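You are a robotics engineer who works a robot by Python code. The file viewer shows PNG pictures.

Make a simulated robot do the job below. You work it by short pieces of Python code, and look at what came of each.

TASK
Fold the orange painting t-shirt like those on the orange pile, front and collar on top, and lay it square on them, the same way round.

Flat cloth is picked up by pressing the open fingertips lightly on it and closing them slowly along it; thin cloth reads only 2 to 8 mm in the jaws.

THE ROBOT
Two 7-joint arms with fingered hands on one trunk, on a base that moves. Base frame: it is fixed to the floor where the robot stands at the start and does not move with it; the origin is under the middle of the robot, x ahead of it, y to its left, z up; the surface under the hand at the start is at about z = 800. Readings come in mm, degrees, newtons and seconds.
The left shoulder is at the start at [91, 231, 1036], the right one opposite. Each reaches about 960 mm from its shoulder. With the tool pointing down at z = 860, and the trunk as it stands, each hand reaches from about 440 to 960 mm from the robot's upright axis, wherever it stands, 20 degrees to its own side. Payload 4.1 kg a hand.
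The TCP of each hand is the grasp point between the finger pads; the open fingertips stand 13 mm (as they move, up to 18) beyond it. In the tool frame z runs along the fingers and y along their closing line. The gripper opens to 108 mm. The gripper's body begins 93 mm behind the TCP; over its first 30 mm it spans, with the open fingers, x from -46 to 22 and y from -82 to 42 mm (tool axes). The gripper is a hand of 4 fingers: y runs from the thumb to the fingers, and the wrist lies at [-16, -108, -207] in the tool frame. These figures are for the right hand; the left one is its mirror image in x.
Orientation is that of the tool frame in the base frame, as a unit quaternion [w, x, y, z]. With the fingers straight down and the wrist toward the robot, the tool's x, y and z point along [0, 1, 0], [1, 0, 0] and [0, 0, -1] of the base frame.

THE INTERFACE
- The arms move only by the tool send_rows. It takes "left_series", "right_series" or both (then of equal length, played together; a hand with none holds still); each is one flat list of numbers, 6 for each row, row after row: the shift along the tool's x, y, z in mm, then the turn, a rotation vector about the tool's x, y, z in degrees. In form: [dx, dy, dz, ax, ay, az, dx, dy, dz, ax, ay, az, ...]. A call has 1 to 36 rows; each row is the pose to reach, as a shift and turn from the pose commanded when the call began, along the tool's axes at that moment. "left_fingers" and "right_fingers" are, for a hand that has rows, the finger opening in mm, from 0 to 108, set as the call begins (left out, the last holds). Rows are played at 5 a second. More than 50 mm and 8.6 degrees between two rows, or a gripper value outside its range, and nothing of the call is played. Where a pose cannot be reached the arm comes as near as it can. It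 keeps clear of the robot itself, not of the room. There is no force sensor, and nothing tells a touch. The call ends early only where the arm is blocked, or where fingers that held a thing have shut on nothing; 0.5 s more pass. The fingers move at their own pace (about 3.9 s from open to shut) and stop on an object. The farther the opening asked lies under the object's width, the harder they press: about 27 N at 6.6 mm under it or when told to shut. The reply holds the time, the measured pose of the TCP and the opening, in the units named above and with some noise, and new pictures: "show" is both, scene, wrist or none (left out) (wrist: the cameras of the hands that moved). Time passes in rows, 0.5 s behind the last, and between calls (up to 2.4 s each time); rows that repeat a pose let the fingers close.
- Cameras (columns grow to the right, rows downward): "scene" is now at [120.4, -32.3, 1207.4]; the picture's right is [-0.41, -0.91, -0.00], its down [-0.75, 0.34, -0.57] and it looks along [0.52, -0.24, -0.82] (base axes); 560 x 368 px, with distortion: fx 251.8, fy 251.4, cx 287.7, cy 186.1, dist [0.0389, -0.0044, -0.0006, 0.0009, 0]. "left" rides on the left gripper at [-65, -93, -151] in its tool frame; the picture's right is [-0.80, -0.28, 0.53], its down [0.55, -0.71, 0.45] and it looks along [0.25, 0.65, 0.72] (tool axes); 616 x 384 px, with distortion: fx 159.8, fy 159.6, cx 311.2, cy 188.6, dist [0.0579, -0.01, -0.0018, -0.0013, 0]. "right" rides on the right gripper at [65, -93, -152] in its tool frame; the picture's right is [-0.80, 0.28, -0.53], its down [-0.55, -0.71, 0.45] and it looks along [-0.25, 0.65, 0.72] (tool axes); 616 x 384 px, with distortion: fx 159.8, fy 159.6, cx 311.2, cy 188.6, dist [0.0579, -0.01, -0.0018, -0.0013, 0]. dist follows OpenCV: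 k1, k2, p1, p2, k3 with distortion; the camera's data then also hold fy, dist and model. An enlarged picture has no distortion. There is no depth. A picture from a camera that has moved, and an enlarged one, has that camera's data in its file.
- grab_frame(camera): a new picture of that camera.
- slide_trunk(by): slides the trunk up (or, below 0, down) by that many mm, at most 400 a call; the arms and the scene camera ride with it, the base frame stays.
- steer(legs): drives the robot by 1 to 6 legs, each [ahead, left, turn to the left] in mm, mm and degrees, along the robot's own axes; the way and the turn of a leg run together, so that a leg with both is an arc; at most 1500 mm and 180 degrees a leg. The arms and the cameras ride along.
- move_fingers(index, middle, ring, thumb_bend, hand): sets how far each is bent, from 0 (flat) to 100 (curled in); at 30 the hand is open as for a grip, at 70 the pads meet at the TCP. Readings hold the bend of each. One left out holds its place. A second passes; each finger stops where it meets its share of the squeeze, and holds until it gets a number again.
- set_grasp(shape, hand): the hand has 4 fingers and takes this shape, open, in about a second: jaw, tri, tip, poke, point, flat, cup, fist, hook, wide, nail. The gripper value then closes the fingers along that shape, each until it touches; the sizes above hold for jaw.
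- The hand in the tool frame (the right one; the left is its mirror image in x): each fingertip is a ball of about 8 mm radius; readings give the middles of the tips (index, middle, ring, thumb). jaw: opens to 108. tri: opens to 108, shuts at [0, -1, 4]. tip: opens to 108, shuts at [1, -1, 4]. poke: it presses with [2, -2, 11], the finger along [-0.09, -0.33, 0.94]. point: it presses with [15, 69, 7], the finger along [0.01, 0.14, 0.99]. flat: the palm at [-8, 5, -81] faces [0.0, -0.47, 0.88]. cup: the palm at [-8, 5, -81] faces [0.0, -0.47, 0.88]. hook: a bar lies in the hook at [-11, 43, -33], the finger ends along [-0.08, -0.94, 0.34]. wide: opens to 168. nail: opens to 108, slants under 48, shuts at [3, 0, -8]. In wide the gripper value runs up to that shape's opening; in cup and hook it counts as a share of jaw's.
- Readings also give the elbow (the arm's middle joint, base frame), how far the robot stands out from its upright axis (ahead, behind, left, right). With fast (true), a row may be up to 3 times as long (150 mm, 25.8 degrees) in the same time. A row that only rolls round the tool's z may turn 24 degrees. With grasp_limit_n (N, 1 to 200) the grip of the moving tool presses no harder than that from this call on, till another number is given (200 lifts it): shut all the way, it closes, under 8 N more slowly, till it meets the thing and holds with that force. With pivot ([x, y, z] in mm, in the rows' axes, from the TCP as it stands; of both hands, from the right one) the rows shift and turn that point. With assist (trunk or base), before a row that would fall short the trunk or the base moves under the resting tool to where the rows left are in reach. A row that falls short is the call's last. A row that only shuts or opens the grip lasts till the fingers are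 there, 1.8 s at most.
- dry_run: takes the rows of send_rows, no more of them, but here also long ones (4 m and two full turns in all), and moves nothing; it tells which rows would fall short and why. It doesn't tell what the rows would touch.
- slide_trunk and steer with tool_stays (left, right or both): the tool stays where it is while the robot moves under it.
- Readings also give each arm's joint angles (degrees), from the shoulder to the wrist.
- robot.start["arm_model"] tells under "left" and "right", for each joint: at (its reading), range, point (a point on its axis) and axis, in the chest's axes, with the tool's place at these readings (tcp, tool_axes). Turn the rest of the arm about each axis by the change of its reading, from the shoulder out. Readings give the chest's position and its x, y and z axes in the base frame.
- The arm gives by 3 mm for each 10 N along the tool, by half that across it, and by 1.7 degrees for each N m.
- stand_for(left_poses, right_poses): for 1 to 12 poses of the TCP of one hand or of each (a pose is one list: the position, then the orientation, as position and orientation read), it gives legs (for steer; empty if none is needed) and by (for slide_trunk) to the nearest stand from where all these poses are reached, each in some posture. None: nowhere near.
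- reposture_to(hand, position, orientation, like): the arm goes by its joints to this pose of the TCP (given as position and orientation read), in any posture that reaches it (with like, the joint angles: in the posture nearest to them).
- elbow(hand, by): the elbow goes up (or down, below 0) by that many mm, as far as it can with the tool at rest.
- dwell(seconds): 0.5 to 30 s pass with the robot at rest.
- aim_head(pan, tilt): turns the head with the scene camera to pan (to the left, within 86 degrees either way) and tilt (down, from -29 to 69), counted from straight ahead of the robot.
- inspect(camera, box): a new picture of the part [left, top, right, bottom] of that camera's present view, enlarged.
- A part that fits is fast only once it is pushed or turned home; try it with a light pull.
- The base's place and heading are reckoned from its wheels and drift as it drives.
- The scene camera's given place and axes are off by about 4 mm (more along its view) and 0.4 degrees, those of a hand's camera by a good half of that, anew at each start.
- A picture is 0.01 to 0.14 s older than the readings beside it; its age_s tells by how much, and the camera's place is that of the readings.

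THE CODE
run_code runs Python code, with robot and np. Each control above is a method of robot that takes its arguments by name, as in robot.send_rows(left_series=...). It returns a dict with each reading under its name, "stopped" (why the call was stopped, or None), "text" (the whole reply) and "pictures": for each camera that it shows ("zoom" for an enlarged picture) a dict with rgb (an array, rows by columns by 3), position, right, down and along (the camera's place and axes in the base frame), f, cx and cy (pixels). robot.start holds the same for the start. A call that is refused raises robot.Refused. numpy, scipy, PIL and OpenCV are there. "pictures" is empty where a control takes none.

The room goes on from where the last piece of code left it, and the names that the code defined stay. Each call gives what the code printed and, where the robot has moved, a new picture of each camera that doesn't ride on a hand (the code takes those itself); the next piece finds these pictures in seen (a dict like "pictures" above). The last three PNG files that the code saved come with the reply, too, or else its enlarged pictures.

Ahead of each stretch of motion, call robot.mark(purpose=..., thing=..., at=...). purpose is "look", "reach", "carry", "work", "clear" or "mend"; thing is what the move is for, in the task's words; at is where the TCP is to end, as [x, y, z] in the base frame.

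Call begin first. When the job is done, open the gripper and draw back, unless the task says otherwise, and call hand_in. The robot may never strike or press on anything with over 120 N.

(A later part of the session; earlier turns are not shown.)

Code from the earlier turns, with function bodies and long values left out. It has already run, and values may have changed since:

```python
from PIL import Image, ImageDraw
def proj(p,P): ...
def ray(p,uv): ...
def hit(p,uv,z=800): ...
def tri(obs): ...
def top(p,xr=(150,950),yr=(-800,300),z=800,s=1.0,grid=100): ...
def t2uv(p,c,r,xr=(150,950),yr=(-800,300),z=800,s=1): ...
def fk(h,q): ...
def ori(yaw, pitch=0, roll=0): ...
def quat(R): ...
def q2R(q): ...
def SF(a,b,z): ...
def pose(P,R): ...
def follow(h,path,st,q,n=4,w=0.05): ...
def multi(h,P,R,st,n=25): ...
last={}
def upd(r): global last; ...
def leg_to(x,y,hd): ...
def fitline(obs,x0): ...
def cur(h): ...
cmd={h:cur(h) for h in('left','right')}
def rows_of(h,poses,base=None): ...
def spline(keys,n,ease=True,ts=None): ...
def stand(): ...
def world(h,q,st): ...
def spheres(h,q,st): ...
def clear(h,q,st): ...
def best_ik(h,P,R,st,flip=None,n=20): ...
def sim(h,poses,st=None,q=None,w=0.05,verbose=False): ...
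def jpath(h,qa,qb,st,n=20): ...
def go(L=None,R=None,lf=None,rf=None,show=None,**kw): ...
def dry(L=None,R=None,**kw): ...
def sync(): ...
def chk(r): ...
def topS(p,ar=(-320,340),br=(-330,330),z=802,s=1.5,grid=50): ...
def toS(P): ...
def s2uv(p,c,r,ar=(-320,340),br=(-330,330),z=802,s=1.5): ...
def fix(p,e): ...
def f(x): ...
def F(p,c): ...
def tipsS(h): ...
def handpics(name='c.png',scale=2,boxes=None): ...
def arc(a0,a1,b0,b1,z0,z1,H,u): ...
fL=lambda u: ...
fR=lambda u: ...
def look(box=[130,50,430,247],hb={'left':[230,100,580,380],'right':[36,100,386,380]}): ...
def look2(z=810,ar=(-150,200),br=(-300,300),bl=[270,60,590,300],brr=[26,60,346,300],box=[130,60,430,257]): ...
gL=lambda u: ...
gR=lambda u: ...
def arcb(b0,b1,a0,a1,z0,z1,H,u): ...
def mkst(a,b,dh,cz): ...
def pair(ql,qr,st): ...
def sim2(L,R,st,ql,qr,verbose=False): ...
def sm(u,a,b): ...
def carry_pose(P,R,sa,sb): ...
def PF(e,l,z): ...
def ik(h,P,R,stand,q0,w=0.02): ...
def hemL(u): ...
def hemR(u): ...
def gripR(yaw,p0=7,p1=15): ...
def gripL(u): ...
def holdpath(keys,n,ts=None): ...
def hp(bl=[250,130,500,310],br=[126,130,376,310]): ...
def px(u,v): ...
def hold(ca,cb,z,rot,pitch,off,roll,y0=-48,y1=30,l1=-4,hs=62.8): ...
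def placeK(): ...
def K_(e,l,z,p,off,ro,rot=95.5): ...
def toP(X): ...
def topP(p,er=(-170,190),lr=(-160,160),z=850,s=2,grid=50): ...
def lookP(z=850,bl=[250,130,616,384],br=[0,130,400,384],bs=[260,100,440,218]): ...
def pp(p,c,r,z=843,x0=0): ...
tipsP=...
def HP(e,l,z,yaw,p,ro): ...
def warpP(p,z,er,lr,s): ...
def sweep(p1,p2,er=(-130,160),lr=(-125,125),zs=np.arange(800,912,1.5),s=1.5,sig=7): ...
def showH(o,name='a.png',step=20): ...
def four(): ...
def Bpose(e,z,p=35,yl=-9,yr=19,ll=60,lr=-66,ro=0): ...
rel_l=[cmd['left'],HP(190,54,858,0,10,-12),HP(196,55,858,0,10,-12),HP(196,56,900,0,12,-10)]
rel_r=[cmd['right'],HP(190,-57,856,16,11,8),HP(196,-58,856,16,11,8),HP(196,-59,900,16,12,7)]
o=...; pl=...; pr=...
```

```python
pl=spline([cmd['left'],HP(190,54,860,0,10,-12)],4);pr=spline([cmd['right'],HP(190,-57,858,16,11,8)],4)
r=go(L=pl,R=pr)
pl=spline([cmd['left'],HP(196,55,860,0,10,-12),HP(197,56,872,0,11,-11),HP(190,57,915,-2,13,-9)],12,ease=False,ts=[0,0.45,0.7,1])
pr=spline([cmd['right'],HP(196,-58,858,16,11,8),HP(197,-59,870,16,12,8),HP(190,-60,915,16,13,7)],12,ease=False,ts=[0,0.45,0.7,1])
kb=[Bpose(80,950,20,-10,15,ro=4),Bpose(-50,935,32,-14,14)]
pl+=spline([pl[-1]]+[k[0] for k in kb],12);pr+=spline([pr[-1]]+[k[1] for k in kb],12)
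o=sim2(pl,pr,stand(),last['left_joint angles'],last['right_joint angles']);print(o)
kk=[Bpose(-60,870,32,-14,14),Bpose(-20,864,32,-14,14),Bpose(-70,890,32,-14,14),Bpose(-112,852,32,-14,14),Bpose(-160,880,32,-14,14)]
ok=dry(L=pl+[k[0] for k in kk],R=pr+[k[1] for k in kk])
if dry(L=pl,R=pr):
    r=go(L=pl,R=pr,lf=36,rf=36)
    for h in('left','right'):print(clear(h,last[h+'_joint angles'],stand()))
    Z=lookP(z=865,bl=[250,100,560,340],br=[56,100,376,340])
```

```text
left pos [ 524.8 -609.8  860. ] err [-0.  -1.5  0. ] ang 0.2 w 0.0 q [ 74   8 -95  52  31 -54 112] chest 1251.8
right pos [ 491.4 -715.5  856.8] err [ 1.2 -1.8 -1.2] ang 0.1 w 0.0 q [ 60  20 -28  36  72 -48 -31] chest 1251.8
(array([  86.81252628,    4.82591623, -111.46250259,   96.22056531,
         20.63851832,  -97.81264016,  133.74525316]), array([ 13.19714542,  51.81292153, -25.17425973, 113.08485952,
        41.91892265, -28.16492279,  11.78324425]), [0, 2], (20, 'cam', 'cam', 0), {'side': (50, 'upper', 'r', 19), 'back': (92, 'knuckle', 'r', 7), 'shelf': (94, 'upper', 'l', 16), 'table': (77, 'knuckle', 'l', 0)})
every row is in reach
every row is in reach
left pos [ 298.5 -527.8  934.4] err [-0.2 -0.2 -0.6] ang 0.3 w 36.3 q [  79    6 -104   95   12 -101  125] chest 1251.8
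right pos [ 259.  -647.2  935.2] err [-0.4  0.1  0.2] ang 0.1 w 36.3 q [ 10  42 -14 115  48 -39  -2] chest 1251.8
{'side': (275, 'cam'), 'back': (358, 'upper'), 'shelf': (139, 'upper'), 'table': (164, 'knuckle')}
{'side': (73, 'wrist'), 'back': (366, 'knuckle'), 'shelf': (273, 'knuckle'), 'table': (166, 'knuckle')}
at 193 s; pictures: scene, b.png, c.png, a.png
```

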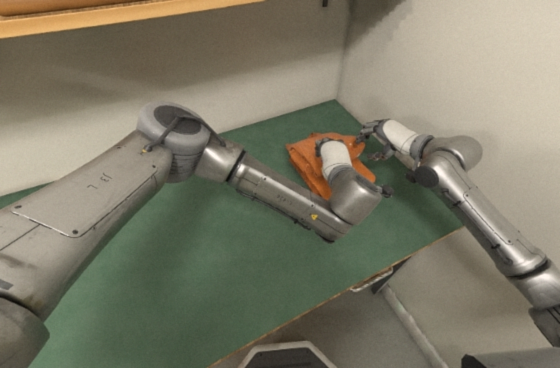

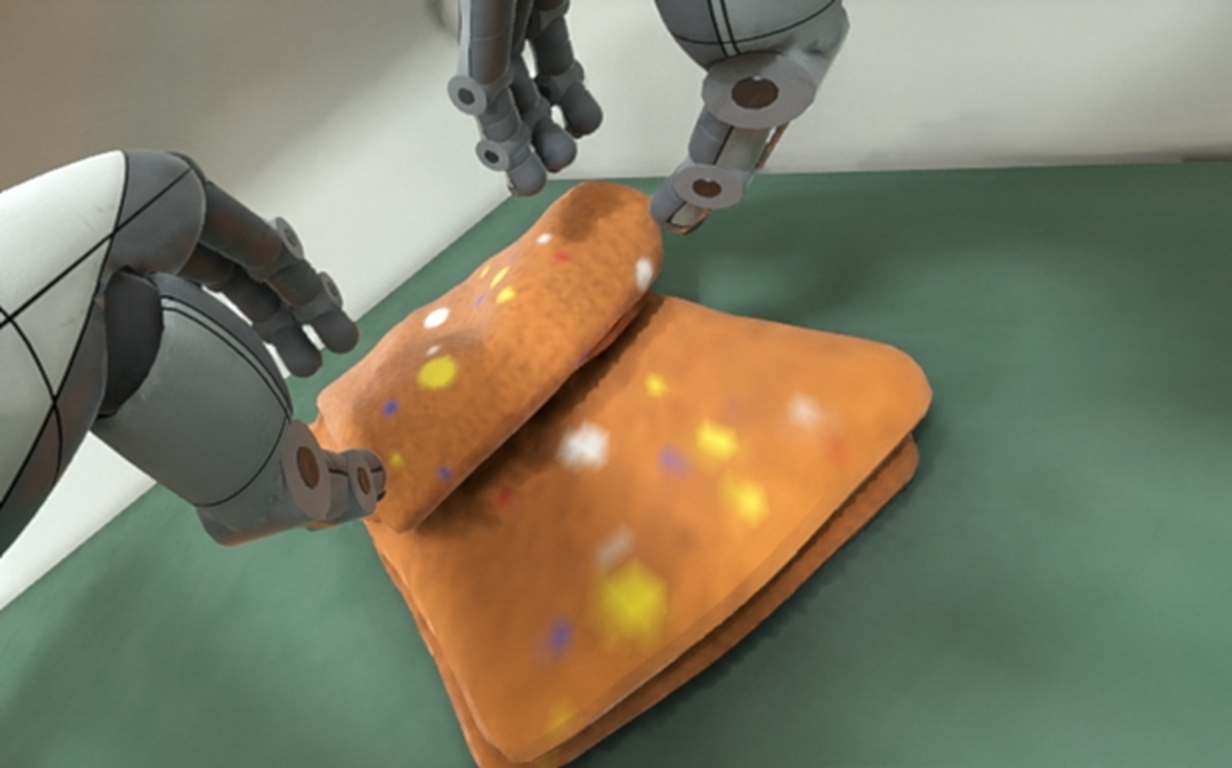

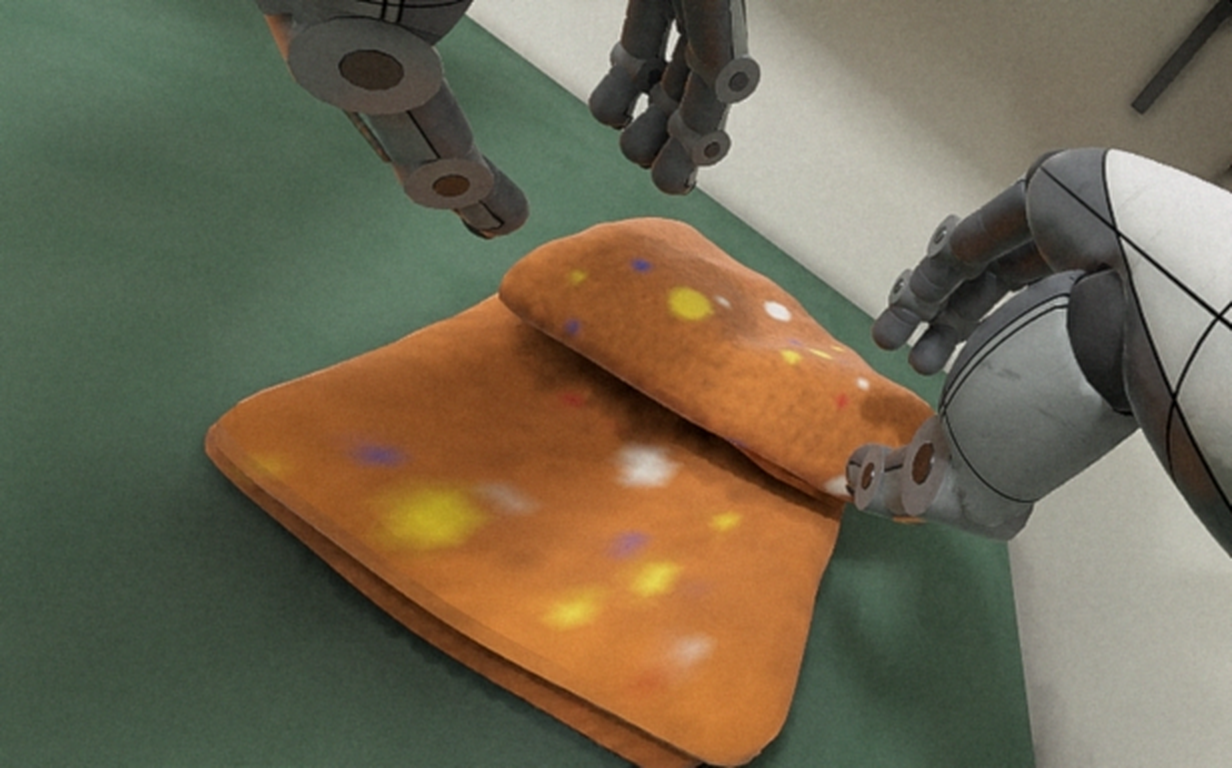

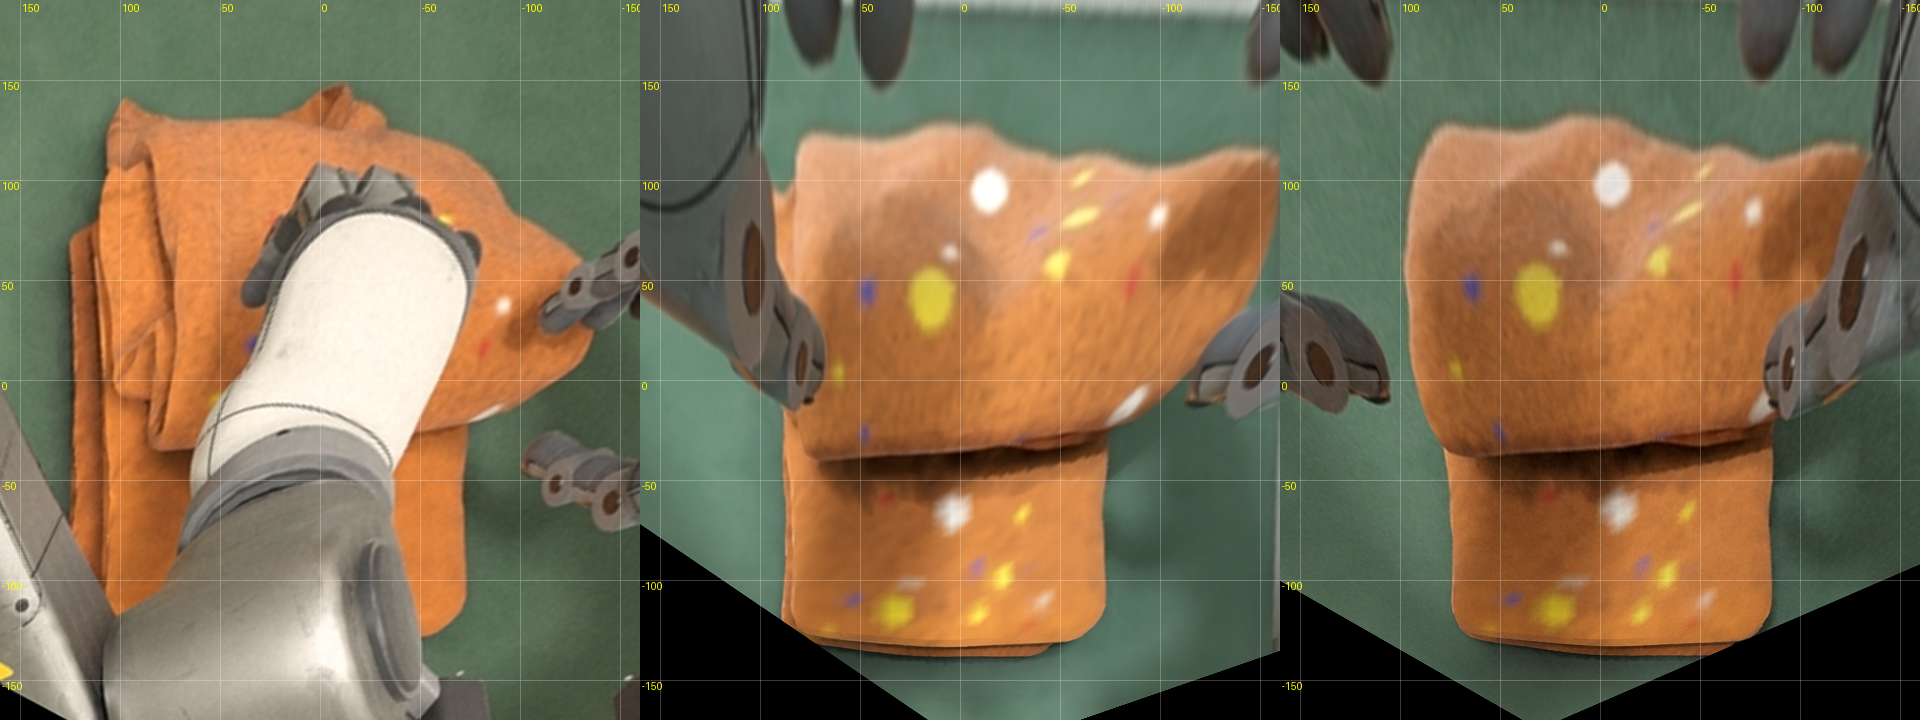

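```python
zl,zr=F(Z[0],'left'),F(Z[1],'right')
for nm,a,b in(('small blue(hem side)',(444,473),(573,327)),('small yellow',(396,460),(577,276)),('blue',(391,408),(641,265)),('big yellow',(437,372),(689,303)),('big white',(436,318),(777,311)),('yellow2',(505,295),(790,357)),('red r',(563,257),(842,401)),('white r',(544,238),(863,384)),('white hem side',(643,273),(838,486)),('blue hem side',(585,357),(737,441)),
               ('pile white',(584,445),(645,466)),('pile yellow',(631,600),(432,517))):
    X,e=tri([(zl,px(*a)),(zr,px(*b))]);print(nm,toP(X).round(1),np.round(e,1))
o=sweep(zl,zr,er=(-130,130),lr=(-125,115),zs=np.arange(800,925,1.5));showH(o,step=10)
```

```text
small blue(hem side) [-33.5  47.7 870.9] [0.4 0.4]
small yellow [-25.   59.6 884.7] [0.6 0.6]
blue [ -5.7  47.2 893.9] [0.8 0.8]
big yellow [ -7.7  21.1 893.6] [0.6 0.6]
big white [ 61.2  -7.5 881.8] [0.8 0.8]
yellow2 [  1.  -27.9 896. ] [0.4 0.4]
red r [ -5.4 -58.4 895.8] [1.1 1.1]
white r [ 10.8 -63.7 900.9] [0.7 0.7]
white hem side [-22.4 -77.8 871.8] [0.3 0.3]
blue hem side [-29.6 -30.6 865.9] [1. 1.]
pile white [-36.5  -6.3 837.2] [0.1 0.1]
pile yellow [-99.7  29.2 842.8] [0.2 0.2]
e\l    90   75   60   45   30   15    0  -15  -30  -45  -60  -75  -90
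 110  882    .    .    .  879    .    .    .  824    .    .  866  809
 100  807  878    .    .  879  882    .    .    .    .  804  867  812
  90  806  878  915  800  882  879  816  873  828  863    .  872  827
  80  869  879    .    .  887  882  893  876  831    .    .  875  914
  70  870  881    .    .  891  887  882  879    .    .  848  899    .
  60  873  884    .    .  896  891  884  882    .    .  849  900    .
  50  833  837  863  906  891  894  800  884  869  888  839  851  818
  40    .  887    .  800  800  899  824  887  872  803  839  902    .
  30    .  888  918  893  810  905  801    .    .  810  812  906    .
  20    .  921  921  813  816  912    .    .  801  819  818  909  866
  10  869  923  897  824  824  915    .  891  897  827  900  911  831
   0  884  840  896  830  893  921  890  893  896  834  830  897  837
 -10  836  843  891  893  890  893  891  854  852  840  834  843  836
 -20  842  843    .  885  848  894  833  833  839  839  839  848  833
 -30  836  845  843  837  855  858  836  834  833  872  854  854  833
 -40  837  846  840  839  866  836  834  834  836  836  858  837  834
 -50  840  842  843  840  840  839  834  836  836  836  866  839  836
 -60  833  843  843  840  840  839  890  834  836  836  872  842  834
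 -70    .  845  917  840  837  836  897  837  836  836  834  890  834
 -80    .  843  848  840  839  837  905  834  837  837  839  839  836
 -90    .  837  840  842  839  839  837  837  837  839  839  839  834
-100  830  830  840  842  840  840  822  837  837  837  839  836  819
-110    .  843  845  842  839  837  837  839  837  834  837  840  879
-120    .    .  860  857  821  818  854  827  833  846  855    .    .
at 193 s; pictures: a.png
```

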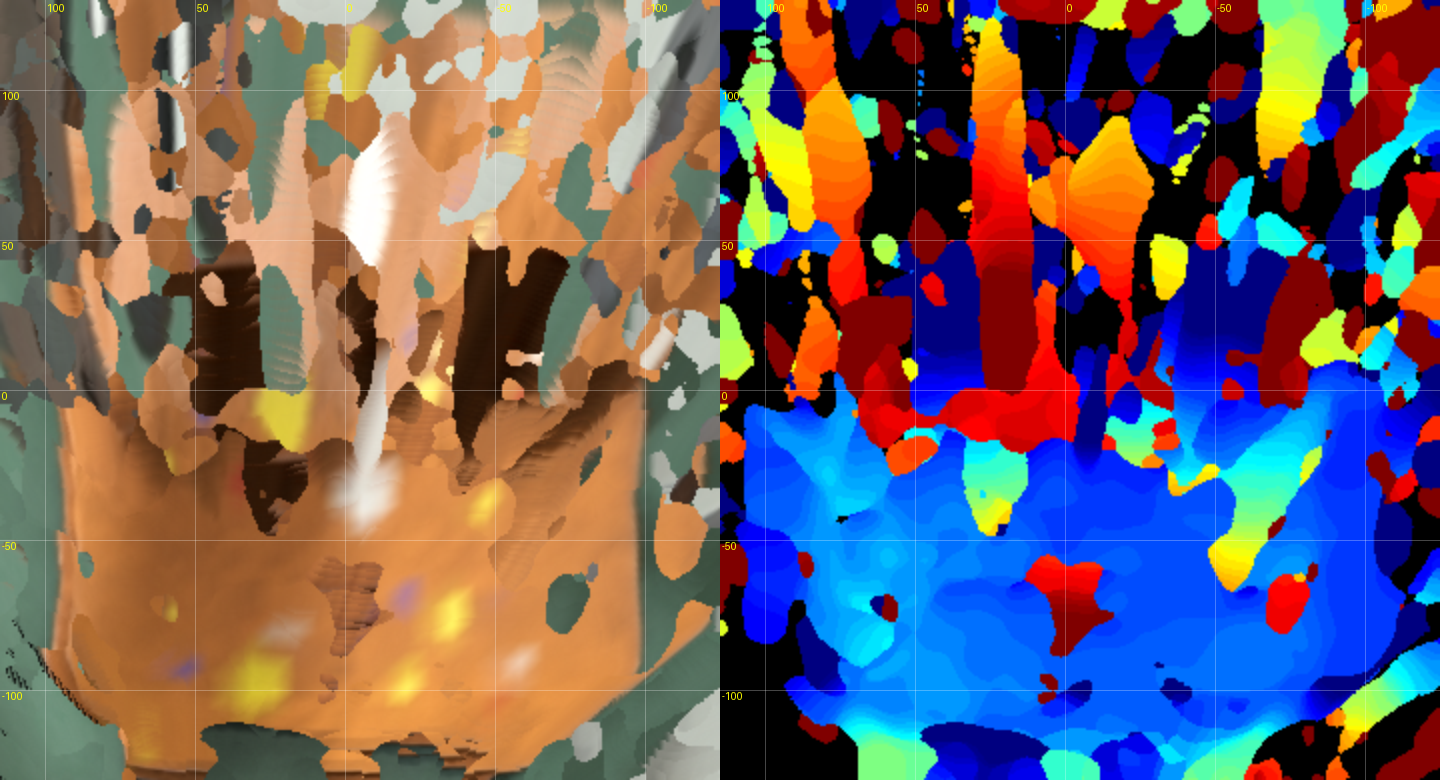

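```python
print(tipsP('left'));print(tipsP('right'))
```

```text
[[-31.1  43.4 945.3]
 [-24.1  61.4 944.9]
 [-19.7  79.4 947.9]
 [-69.2  68.7 917.2]]
[[-27.6 -53.7 945.7]
 [-25.5 -72.4 945.1]
 [-24.4 -90.8 949.7]
 [-71.1 -70.6 918.1]]
at 193 s; pictures: none, as the robot has not moved
```

```python
zl,zr,zs=lookP(z=865)
```

```text
at 193 s; pictures: b.png, c.png, a.png
```

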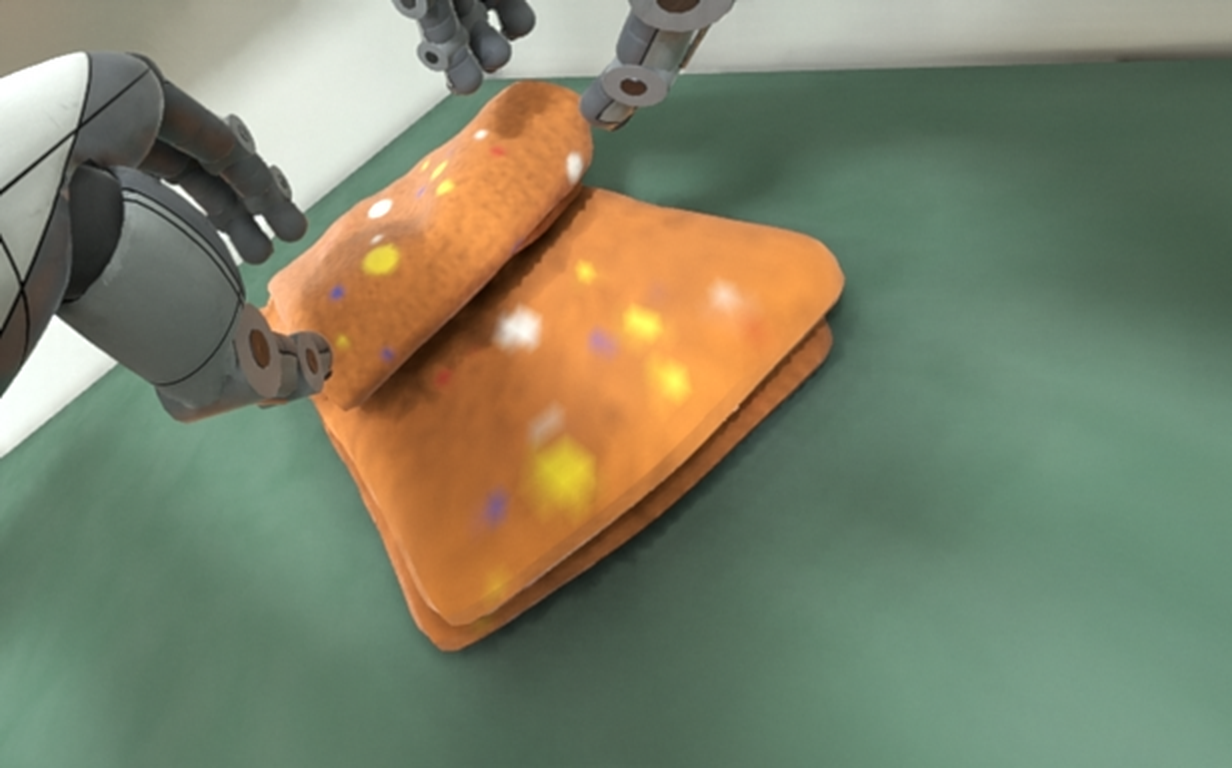

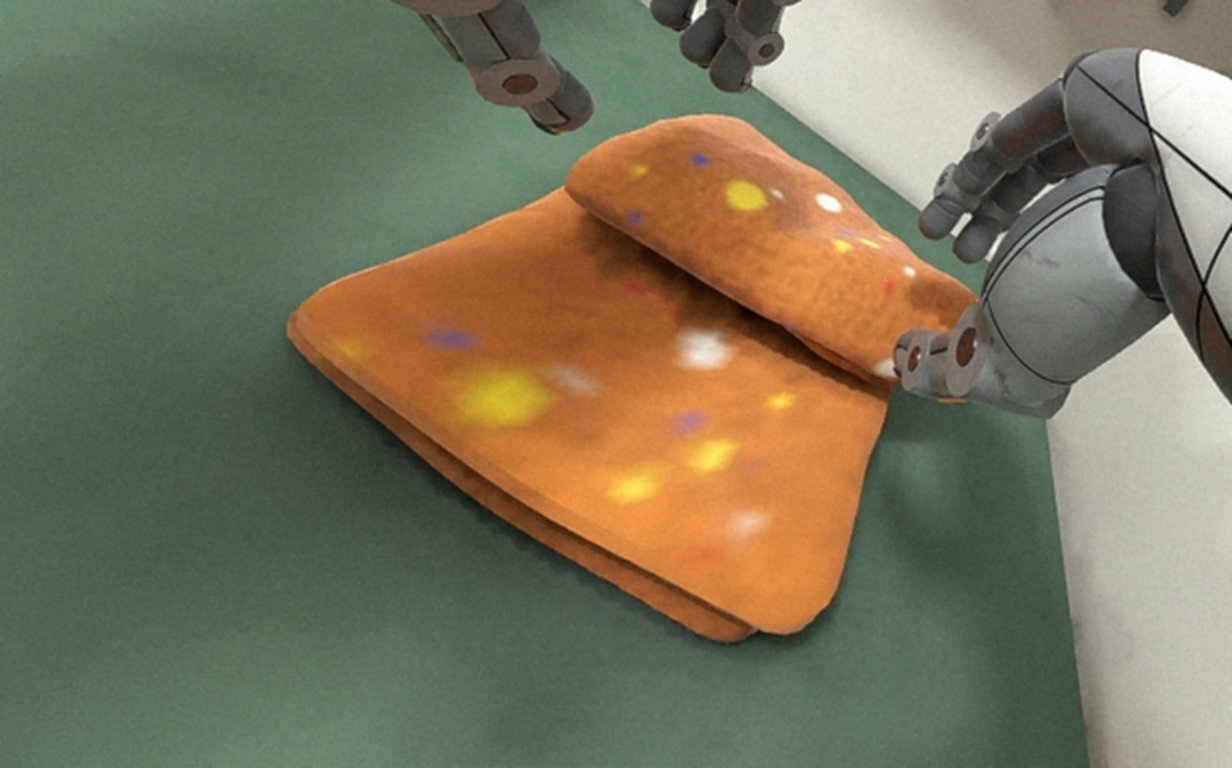

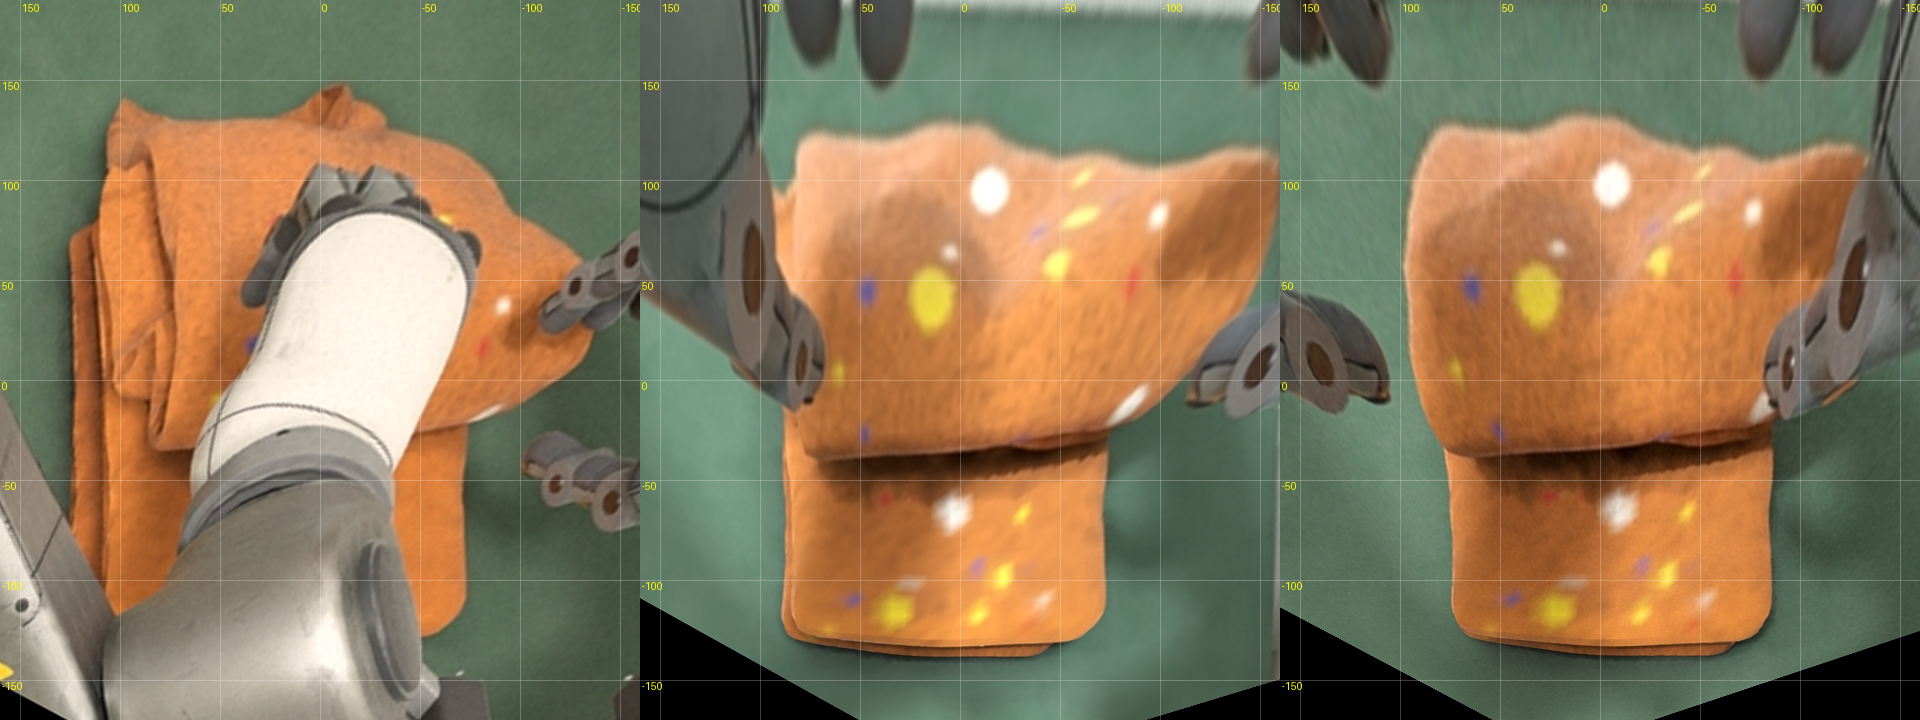

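```python
def B2(el,zl_,er,zr_,p,yl=-14,yr=14,ll=58,lr=-62):return HP(el,ll,zl_,yl,p,0),HP(er,lr,zr_,yr,p,0)
ql0=np.array(last['left_joint angles']);qr0=np.array(last['right_joint angles'])
for p in (42,46,50):
    keys=[(cmd['left'],cmd['right']),B2(-58,900,-54,902,p-4),B2(-42,880,-38,884,p),B2(-17,875,-13,879,p),B2(-45,895,-45,895,p),B2(-108,858,-108,858,p-5),B2(-150,880,-150,880,p-10)]
    L=[];R=[]
    for a,b in zip(keys[:-1],keys[1:]):
        L+=spline([a[0],b[0]],3,False);R+=spline([a[1],b[1]],3,False)
    print(p,sim2(L,R,stand(),ql0,qr0))
    dry(L,R)
```

```text
42 (array([  92.69238265,  -10.55077846, -121.69034881,   95.60622647,
         34.0653649 , -101.17388136,  150.70159402]), array([ -5.7213695 ,  46.91362169, -12.40449288, 120.3506706 ,
        51.46910937, -28.69191973,  -7.6046155 ]), [0, 0], (21, 'cam', 'cam', 17), {'side': (72, 'wrist', 'r', 14), 'back': (336, 'knuckle', 'r', 8), 'shelf': (139, 'upper', 'l', 0), 'table': (81, 'knuckle', 'l', 14)})
every row is in reach
46 (array([  91.10551423,  -11.93828113, -123.1655204 ,   94.05173181,
         31.750462  , -104.60025081,  151.04398942]), array([ -6.89145643,  47.65475031, -13.2596387 , 119.50583513,
        54.07777539, -22.33872692, -10.5140876 ]), [0, 0], (23, 'cam', 'cam', 17), {'side': (71, 'wrist', 'r', 13), 'back': (341, 'knuckle', 'r', 8), 'shelf': (141, 'upper', 'l', 0), 'table': (79, 'hand', 'l', 14)})
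every row is in reach
50 (array([ 36.29644033,  -8.49981599, -83.96468805,  78.14750414,
       -42.65039828, -96.49962909,  94.08671825]), array([ -7.52195384,  49.67029625, -15.58404209, 118.4240177 ,
        56.66024718, -14.5875061 , -12.64501966]), [0, 0], (25, 'cam', 'cam', 17), {'side': (70, 'wrist', 'r', 13), 'back': (345, 'knuckle', 'r', 8), 'shelf': (144, 'upper', 'l', 0), 'table': (60, 'fore', 'l', 17)})
every row is in reach
at 193 s; pictures: scene
```

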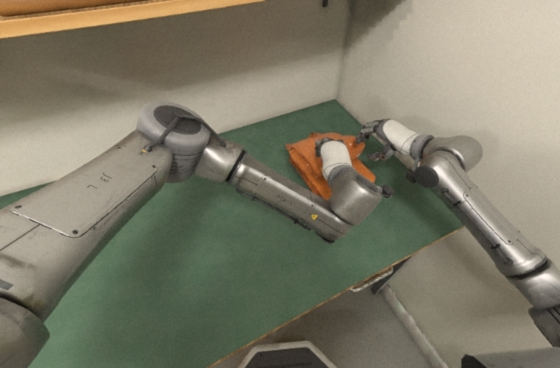

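```python
robot.mark(purpose='mend',thing='fold of the orange painting t-shirt (pull the pleat out)',at=PF(-16,58,874).round().tolist())
k0=(cmd['left'],cmd['right']);k1=B2(-54,902,-50,905,41);k2=B2(-43,877,-38,881,45)
L=spline([k0[0],k1[0],k2[0]],6);R=spline([k0[1],k1[1],k2[1]],6)
r=go(L,R)
print(tipsP('left'));print(tipsP('right'))
zl,zr,zs=lookP(z=865,bl=[250,90,520,290],br=[100,90,400,290])
```

```text
left pos [ 305.8 -532.1  876.9] err [ 1.1 -0.4 -0.1] ang 0.3 w 36.3 q [  74   -1 -116   82    2 -102  133] chest 1252.5
right pos [ 271.7 -648.1  881.4] err [-0.3 -0.8  0.4] ang 0.1 w 36.3 q [  7  41 -20 106  59 -14 -18] chest 1252.5
[[-25.7  42.5 892.8]
 [-18.6  60.5 892.5]
 [-14.8  78.6 895.1]
 [-56.8  65.5 855.5]]
[[-18.2 -51.1 897.1]
 [-15.9 -69.7 896.3]
 [-15.9 -88.3 900.4]
 [-54.4 -66.7 860. ]]
at 196 s; pictures: scene, b.png, c.png, a.png
```

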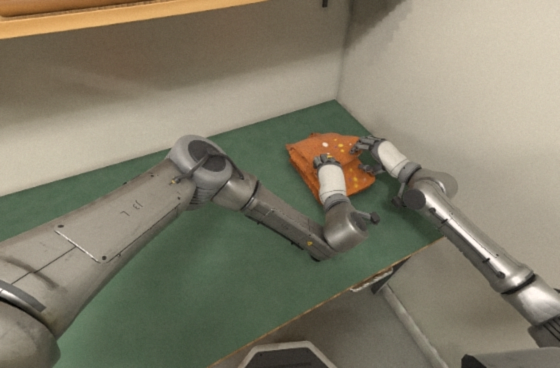

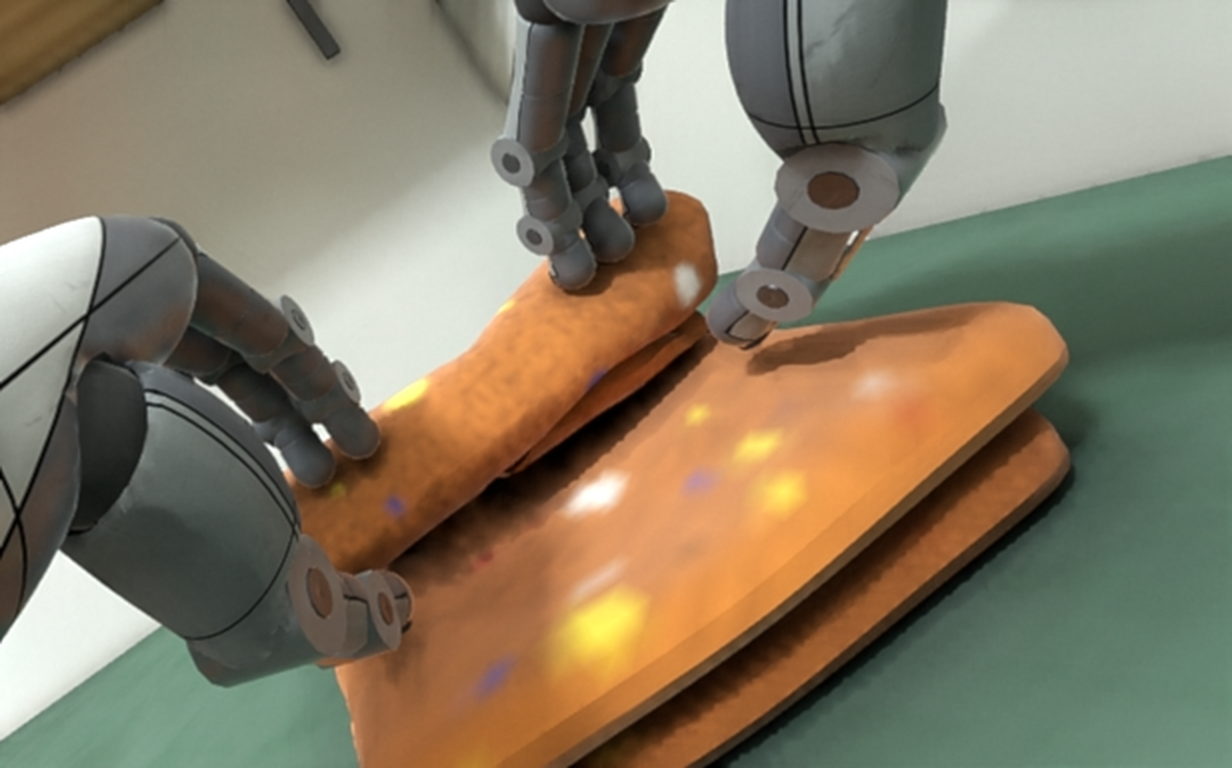

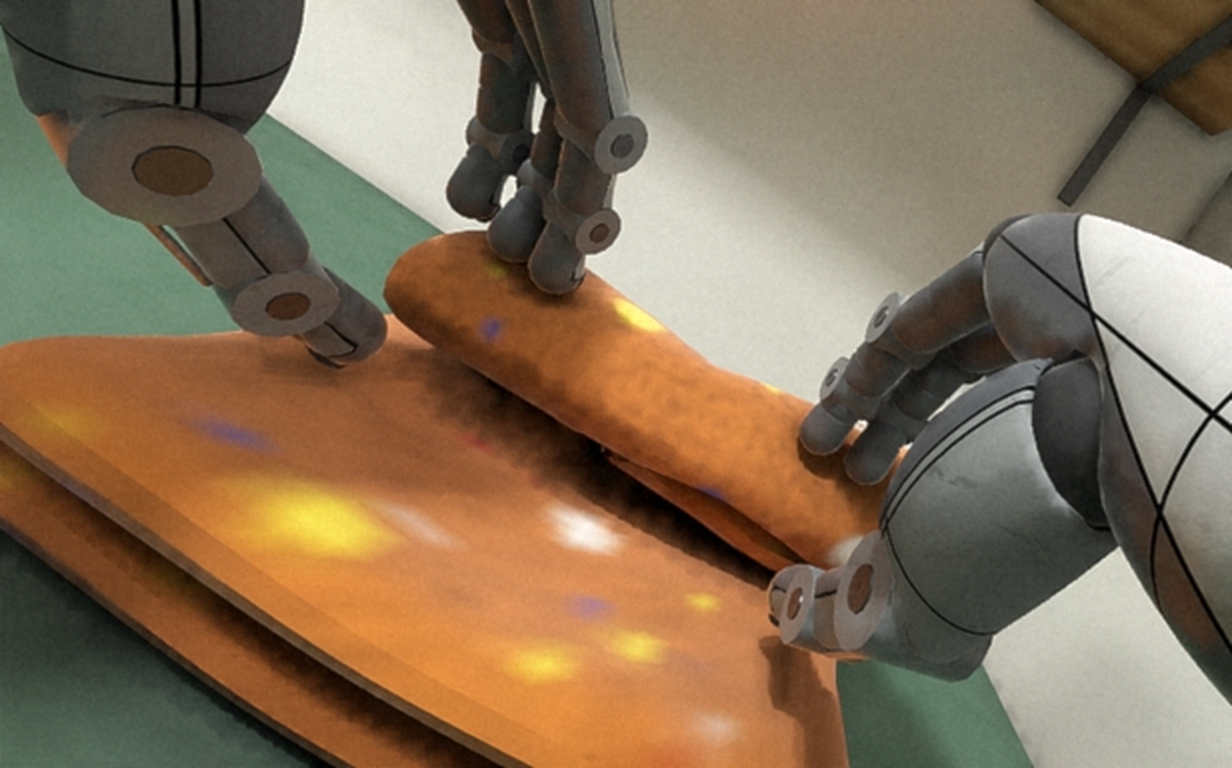

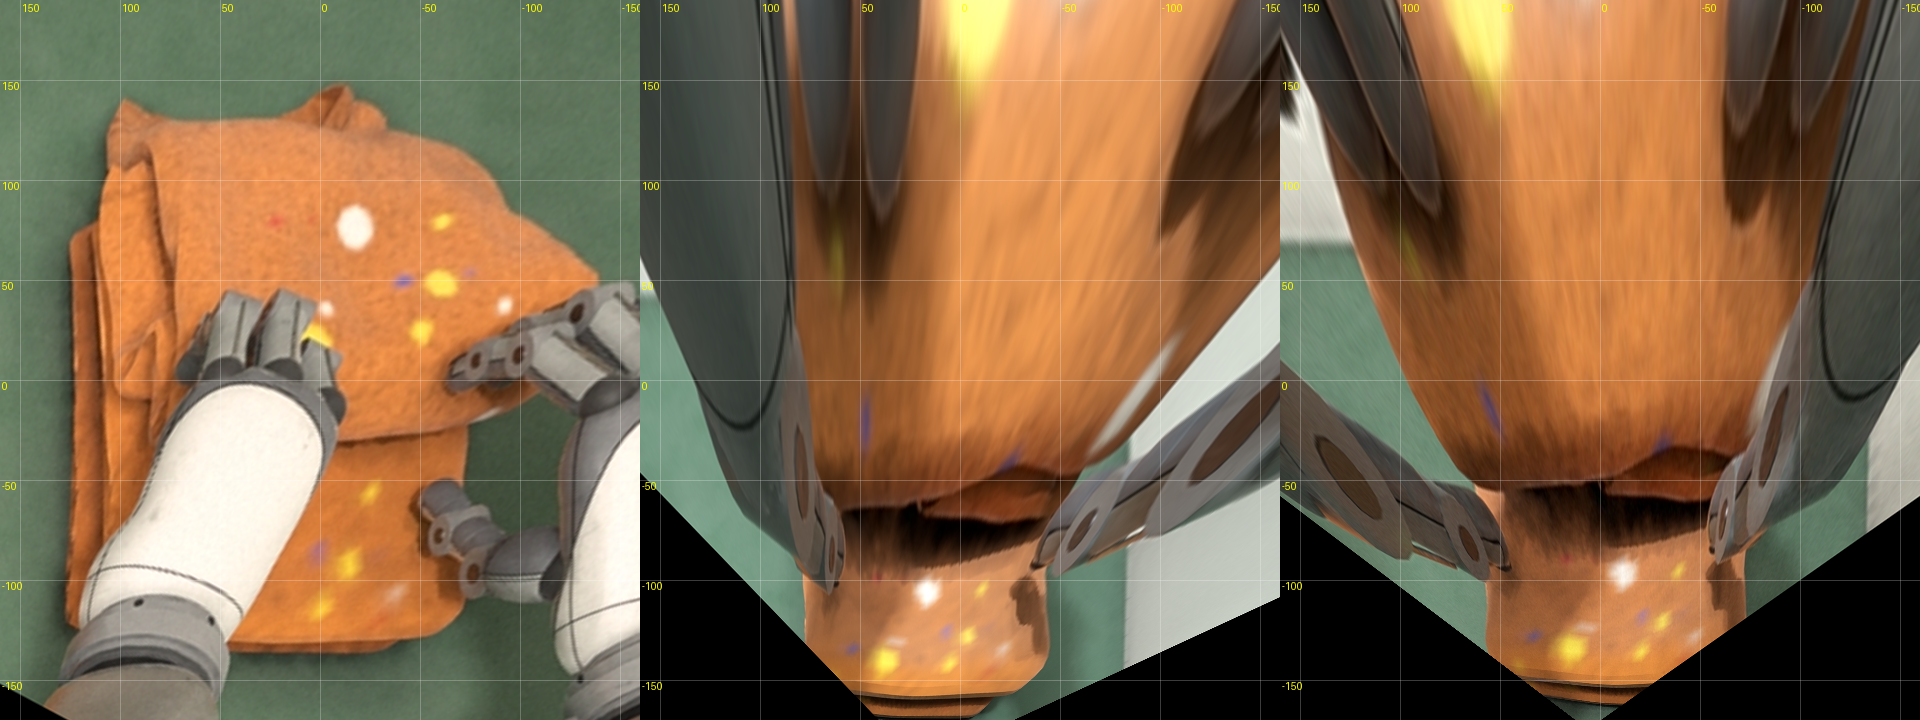

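```python
print(zl['rgb'].shape)
FL,FR=F(zl,'left'),F(zr,'right')
for nm,a,b in [('pleat tip',(510,473),(607,455)),('blue L',(396,505),(492,329)),('blue R',(598,376),(712,492)),('white',(686,286),(848,552)),('yel',(338,489),(494,270)),('pile white',(598,492),(586,528)),('pile yel',(698,414),(703,602))]:
    X,e=tri([(FL,px(*a)),(FR,px(*b))]);print(nm,toP(X).round(1),np.round(e,1))
# pleat edge and nose underside at fixed l
def atl(p,uv,l):
    d=ray(p,uv);a=toP(p['position']);b=toP(p['position']+d*100)-a;return (a+b*(l-a[1])/b[1]).round(1)
for uv in [(700,325),(660,358),(620,395)]:
    print(uv,[atl(FL,px(*uv),l) for l in (-40,-60,-80,-90)])
for uv in [(790,566),(740,545),(680,505)]:
    print(uv,[atl(FR,px(*uv),l) for l in (-20,-40,-55,-65)])
A=robot.inspect(camera='left',box=[370,135,460,215])['pictures']['zoom'];Image.fromarray(A['rgb']).resize((1232,768),Image.LANCZOS).save('d.png')
```

```text
(385, 616, 3)
pleat tip [-2.00e-01  5.10e+00  8.45e+02] [1. 1.]
blue L [-34.5  47.3 869.6] [1.2 1.2]
blue R [-28.3 -30.9 862.9] [1.2 1.2]
white [-18.2 -79.6 867.5] [1.5 1.5]
yel [-26.3  59.  882.4] [1.1 1.1]
pile white [-36.9  -6.2 836.1] [1.3 1.3]
pile yel [-37.7 -46.9 836.7] [1. 1.]
(700, 325) [array([-75.7, -40. , 870.3]), array([-44.1, -60. , 860.2]), array([-12.4, -80. , 850. ]), array([  3.4, -90. , 844.9])]
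(660, 358) [array([-50.6, -40. , 861.5]), array([-13.6, -60. , 849.4]), array([ 23.4, -80. , 837.4]), array([ 41.9, -90. , 831.4])]
(620, 395) [array([-14.2, -40. , 847.5]), array([ 30.6, -60. , 832.5]), array([ 75.3, -80. , 817.5]), array([ 97.6, -90. , 810. ])]
(790, 566) [array([-227.9,  -20. ,  926.8]), array([-137.2,  -40. ,  895.6]), array([-69.1, -55. , 872.1]), array([-23.7, -65. , 856.4])]
(740, 545) [array([-233.6,  -20. ,  929. ]), array([-83. , -40. , 874.7]), array([ 29.9, -55. , 834. ]), array([105.2, -65. , 806.9])]
(680, 505) [array([-335.7,  -20. ,  965.6]), array([900.7, -40. , 522.2]), array([1828. ,  -55. ,  189.6]), array([2446.2,  -65. ,  -32.1])]
at 198 s; pictures: d.png
```

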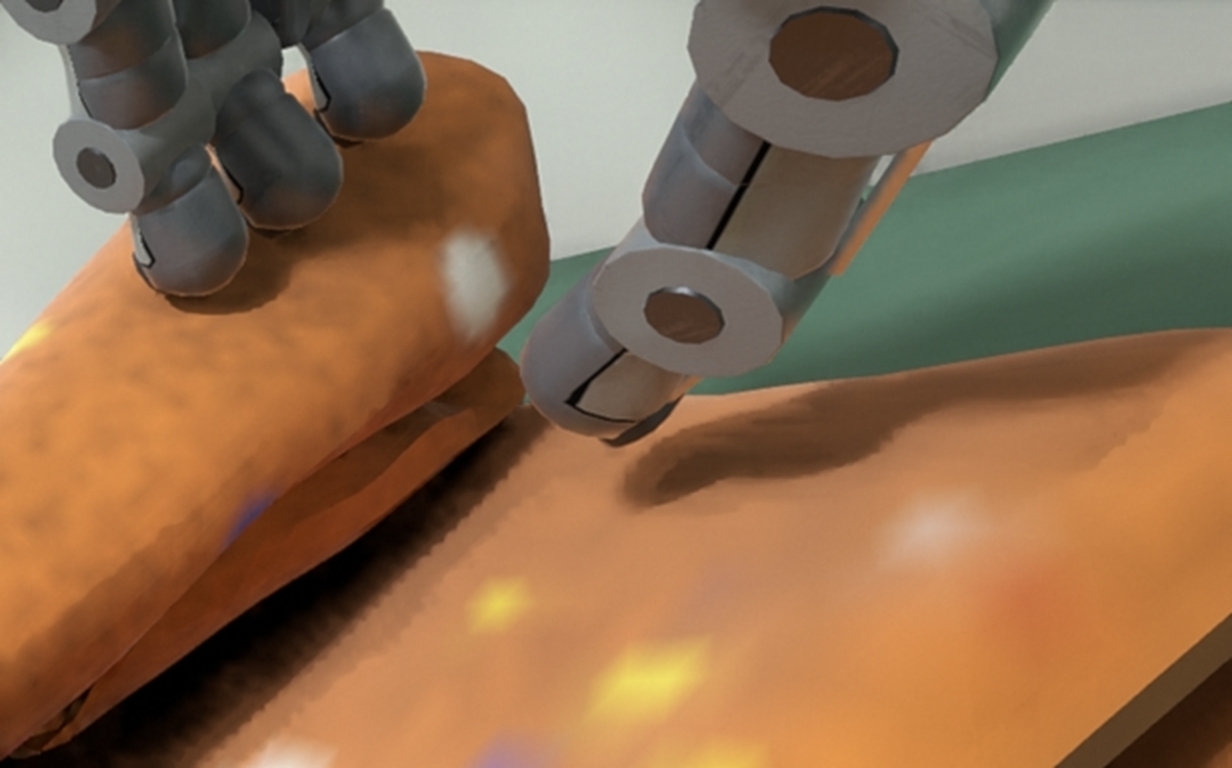

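```python
k0=(cmd['left'],cmd['right']);k1=B2(-18,874.5,-13,878,45)
L=spline([k0[0],k1[0]],4);R=spline([k0[1],k1[1]],4)
r=go(L,R)
print(tipsP('left'));print(tipsP('right'))
zl,zr,zs=lookP(z=865,bl=[290,100,490,260],br=[130,100,350,260])
```

```text
left pos [ 329.6 -540.2  874.2] err [ 1.1 -0.7 -0.3] ang 0.3 w 36.3 q [  74    1 -117   80    2  -99  134] chest 1252.3
right pos [ 296.1 -655.8  877.9] err [ 0.4 -0.7 -0.1] ang 0.1 w 36.3 q [ 11  40 -22 102  59 -14 -18] chest 1252.3
[[-6.000e-01  4.230e+01  8.901e+02]
 [ 6.600e+00  6.020e+01  8.898e+02]
 [ 1.040e+01  7.840e+01  8.924e+02]
 [-3.170e+01  6.530e+01  8.528e+02]]
[[  7.4 -50.8 893.6]
 [  9.7 -69.4 892.8]
 [  9.7 -88.  896.9]
 [-28.8 -66.4 856.5]]
at 200 s; pictures: scene, b.png, c.png, a.png
```

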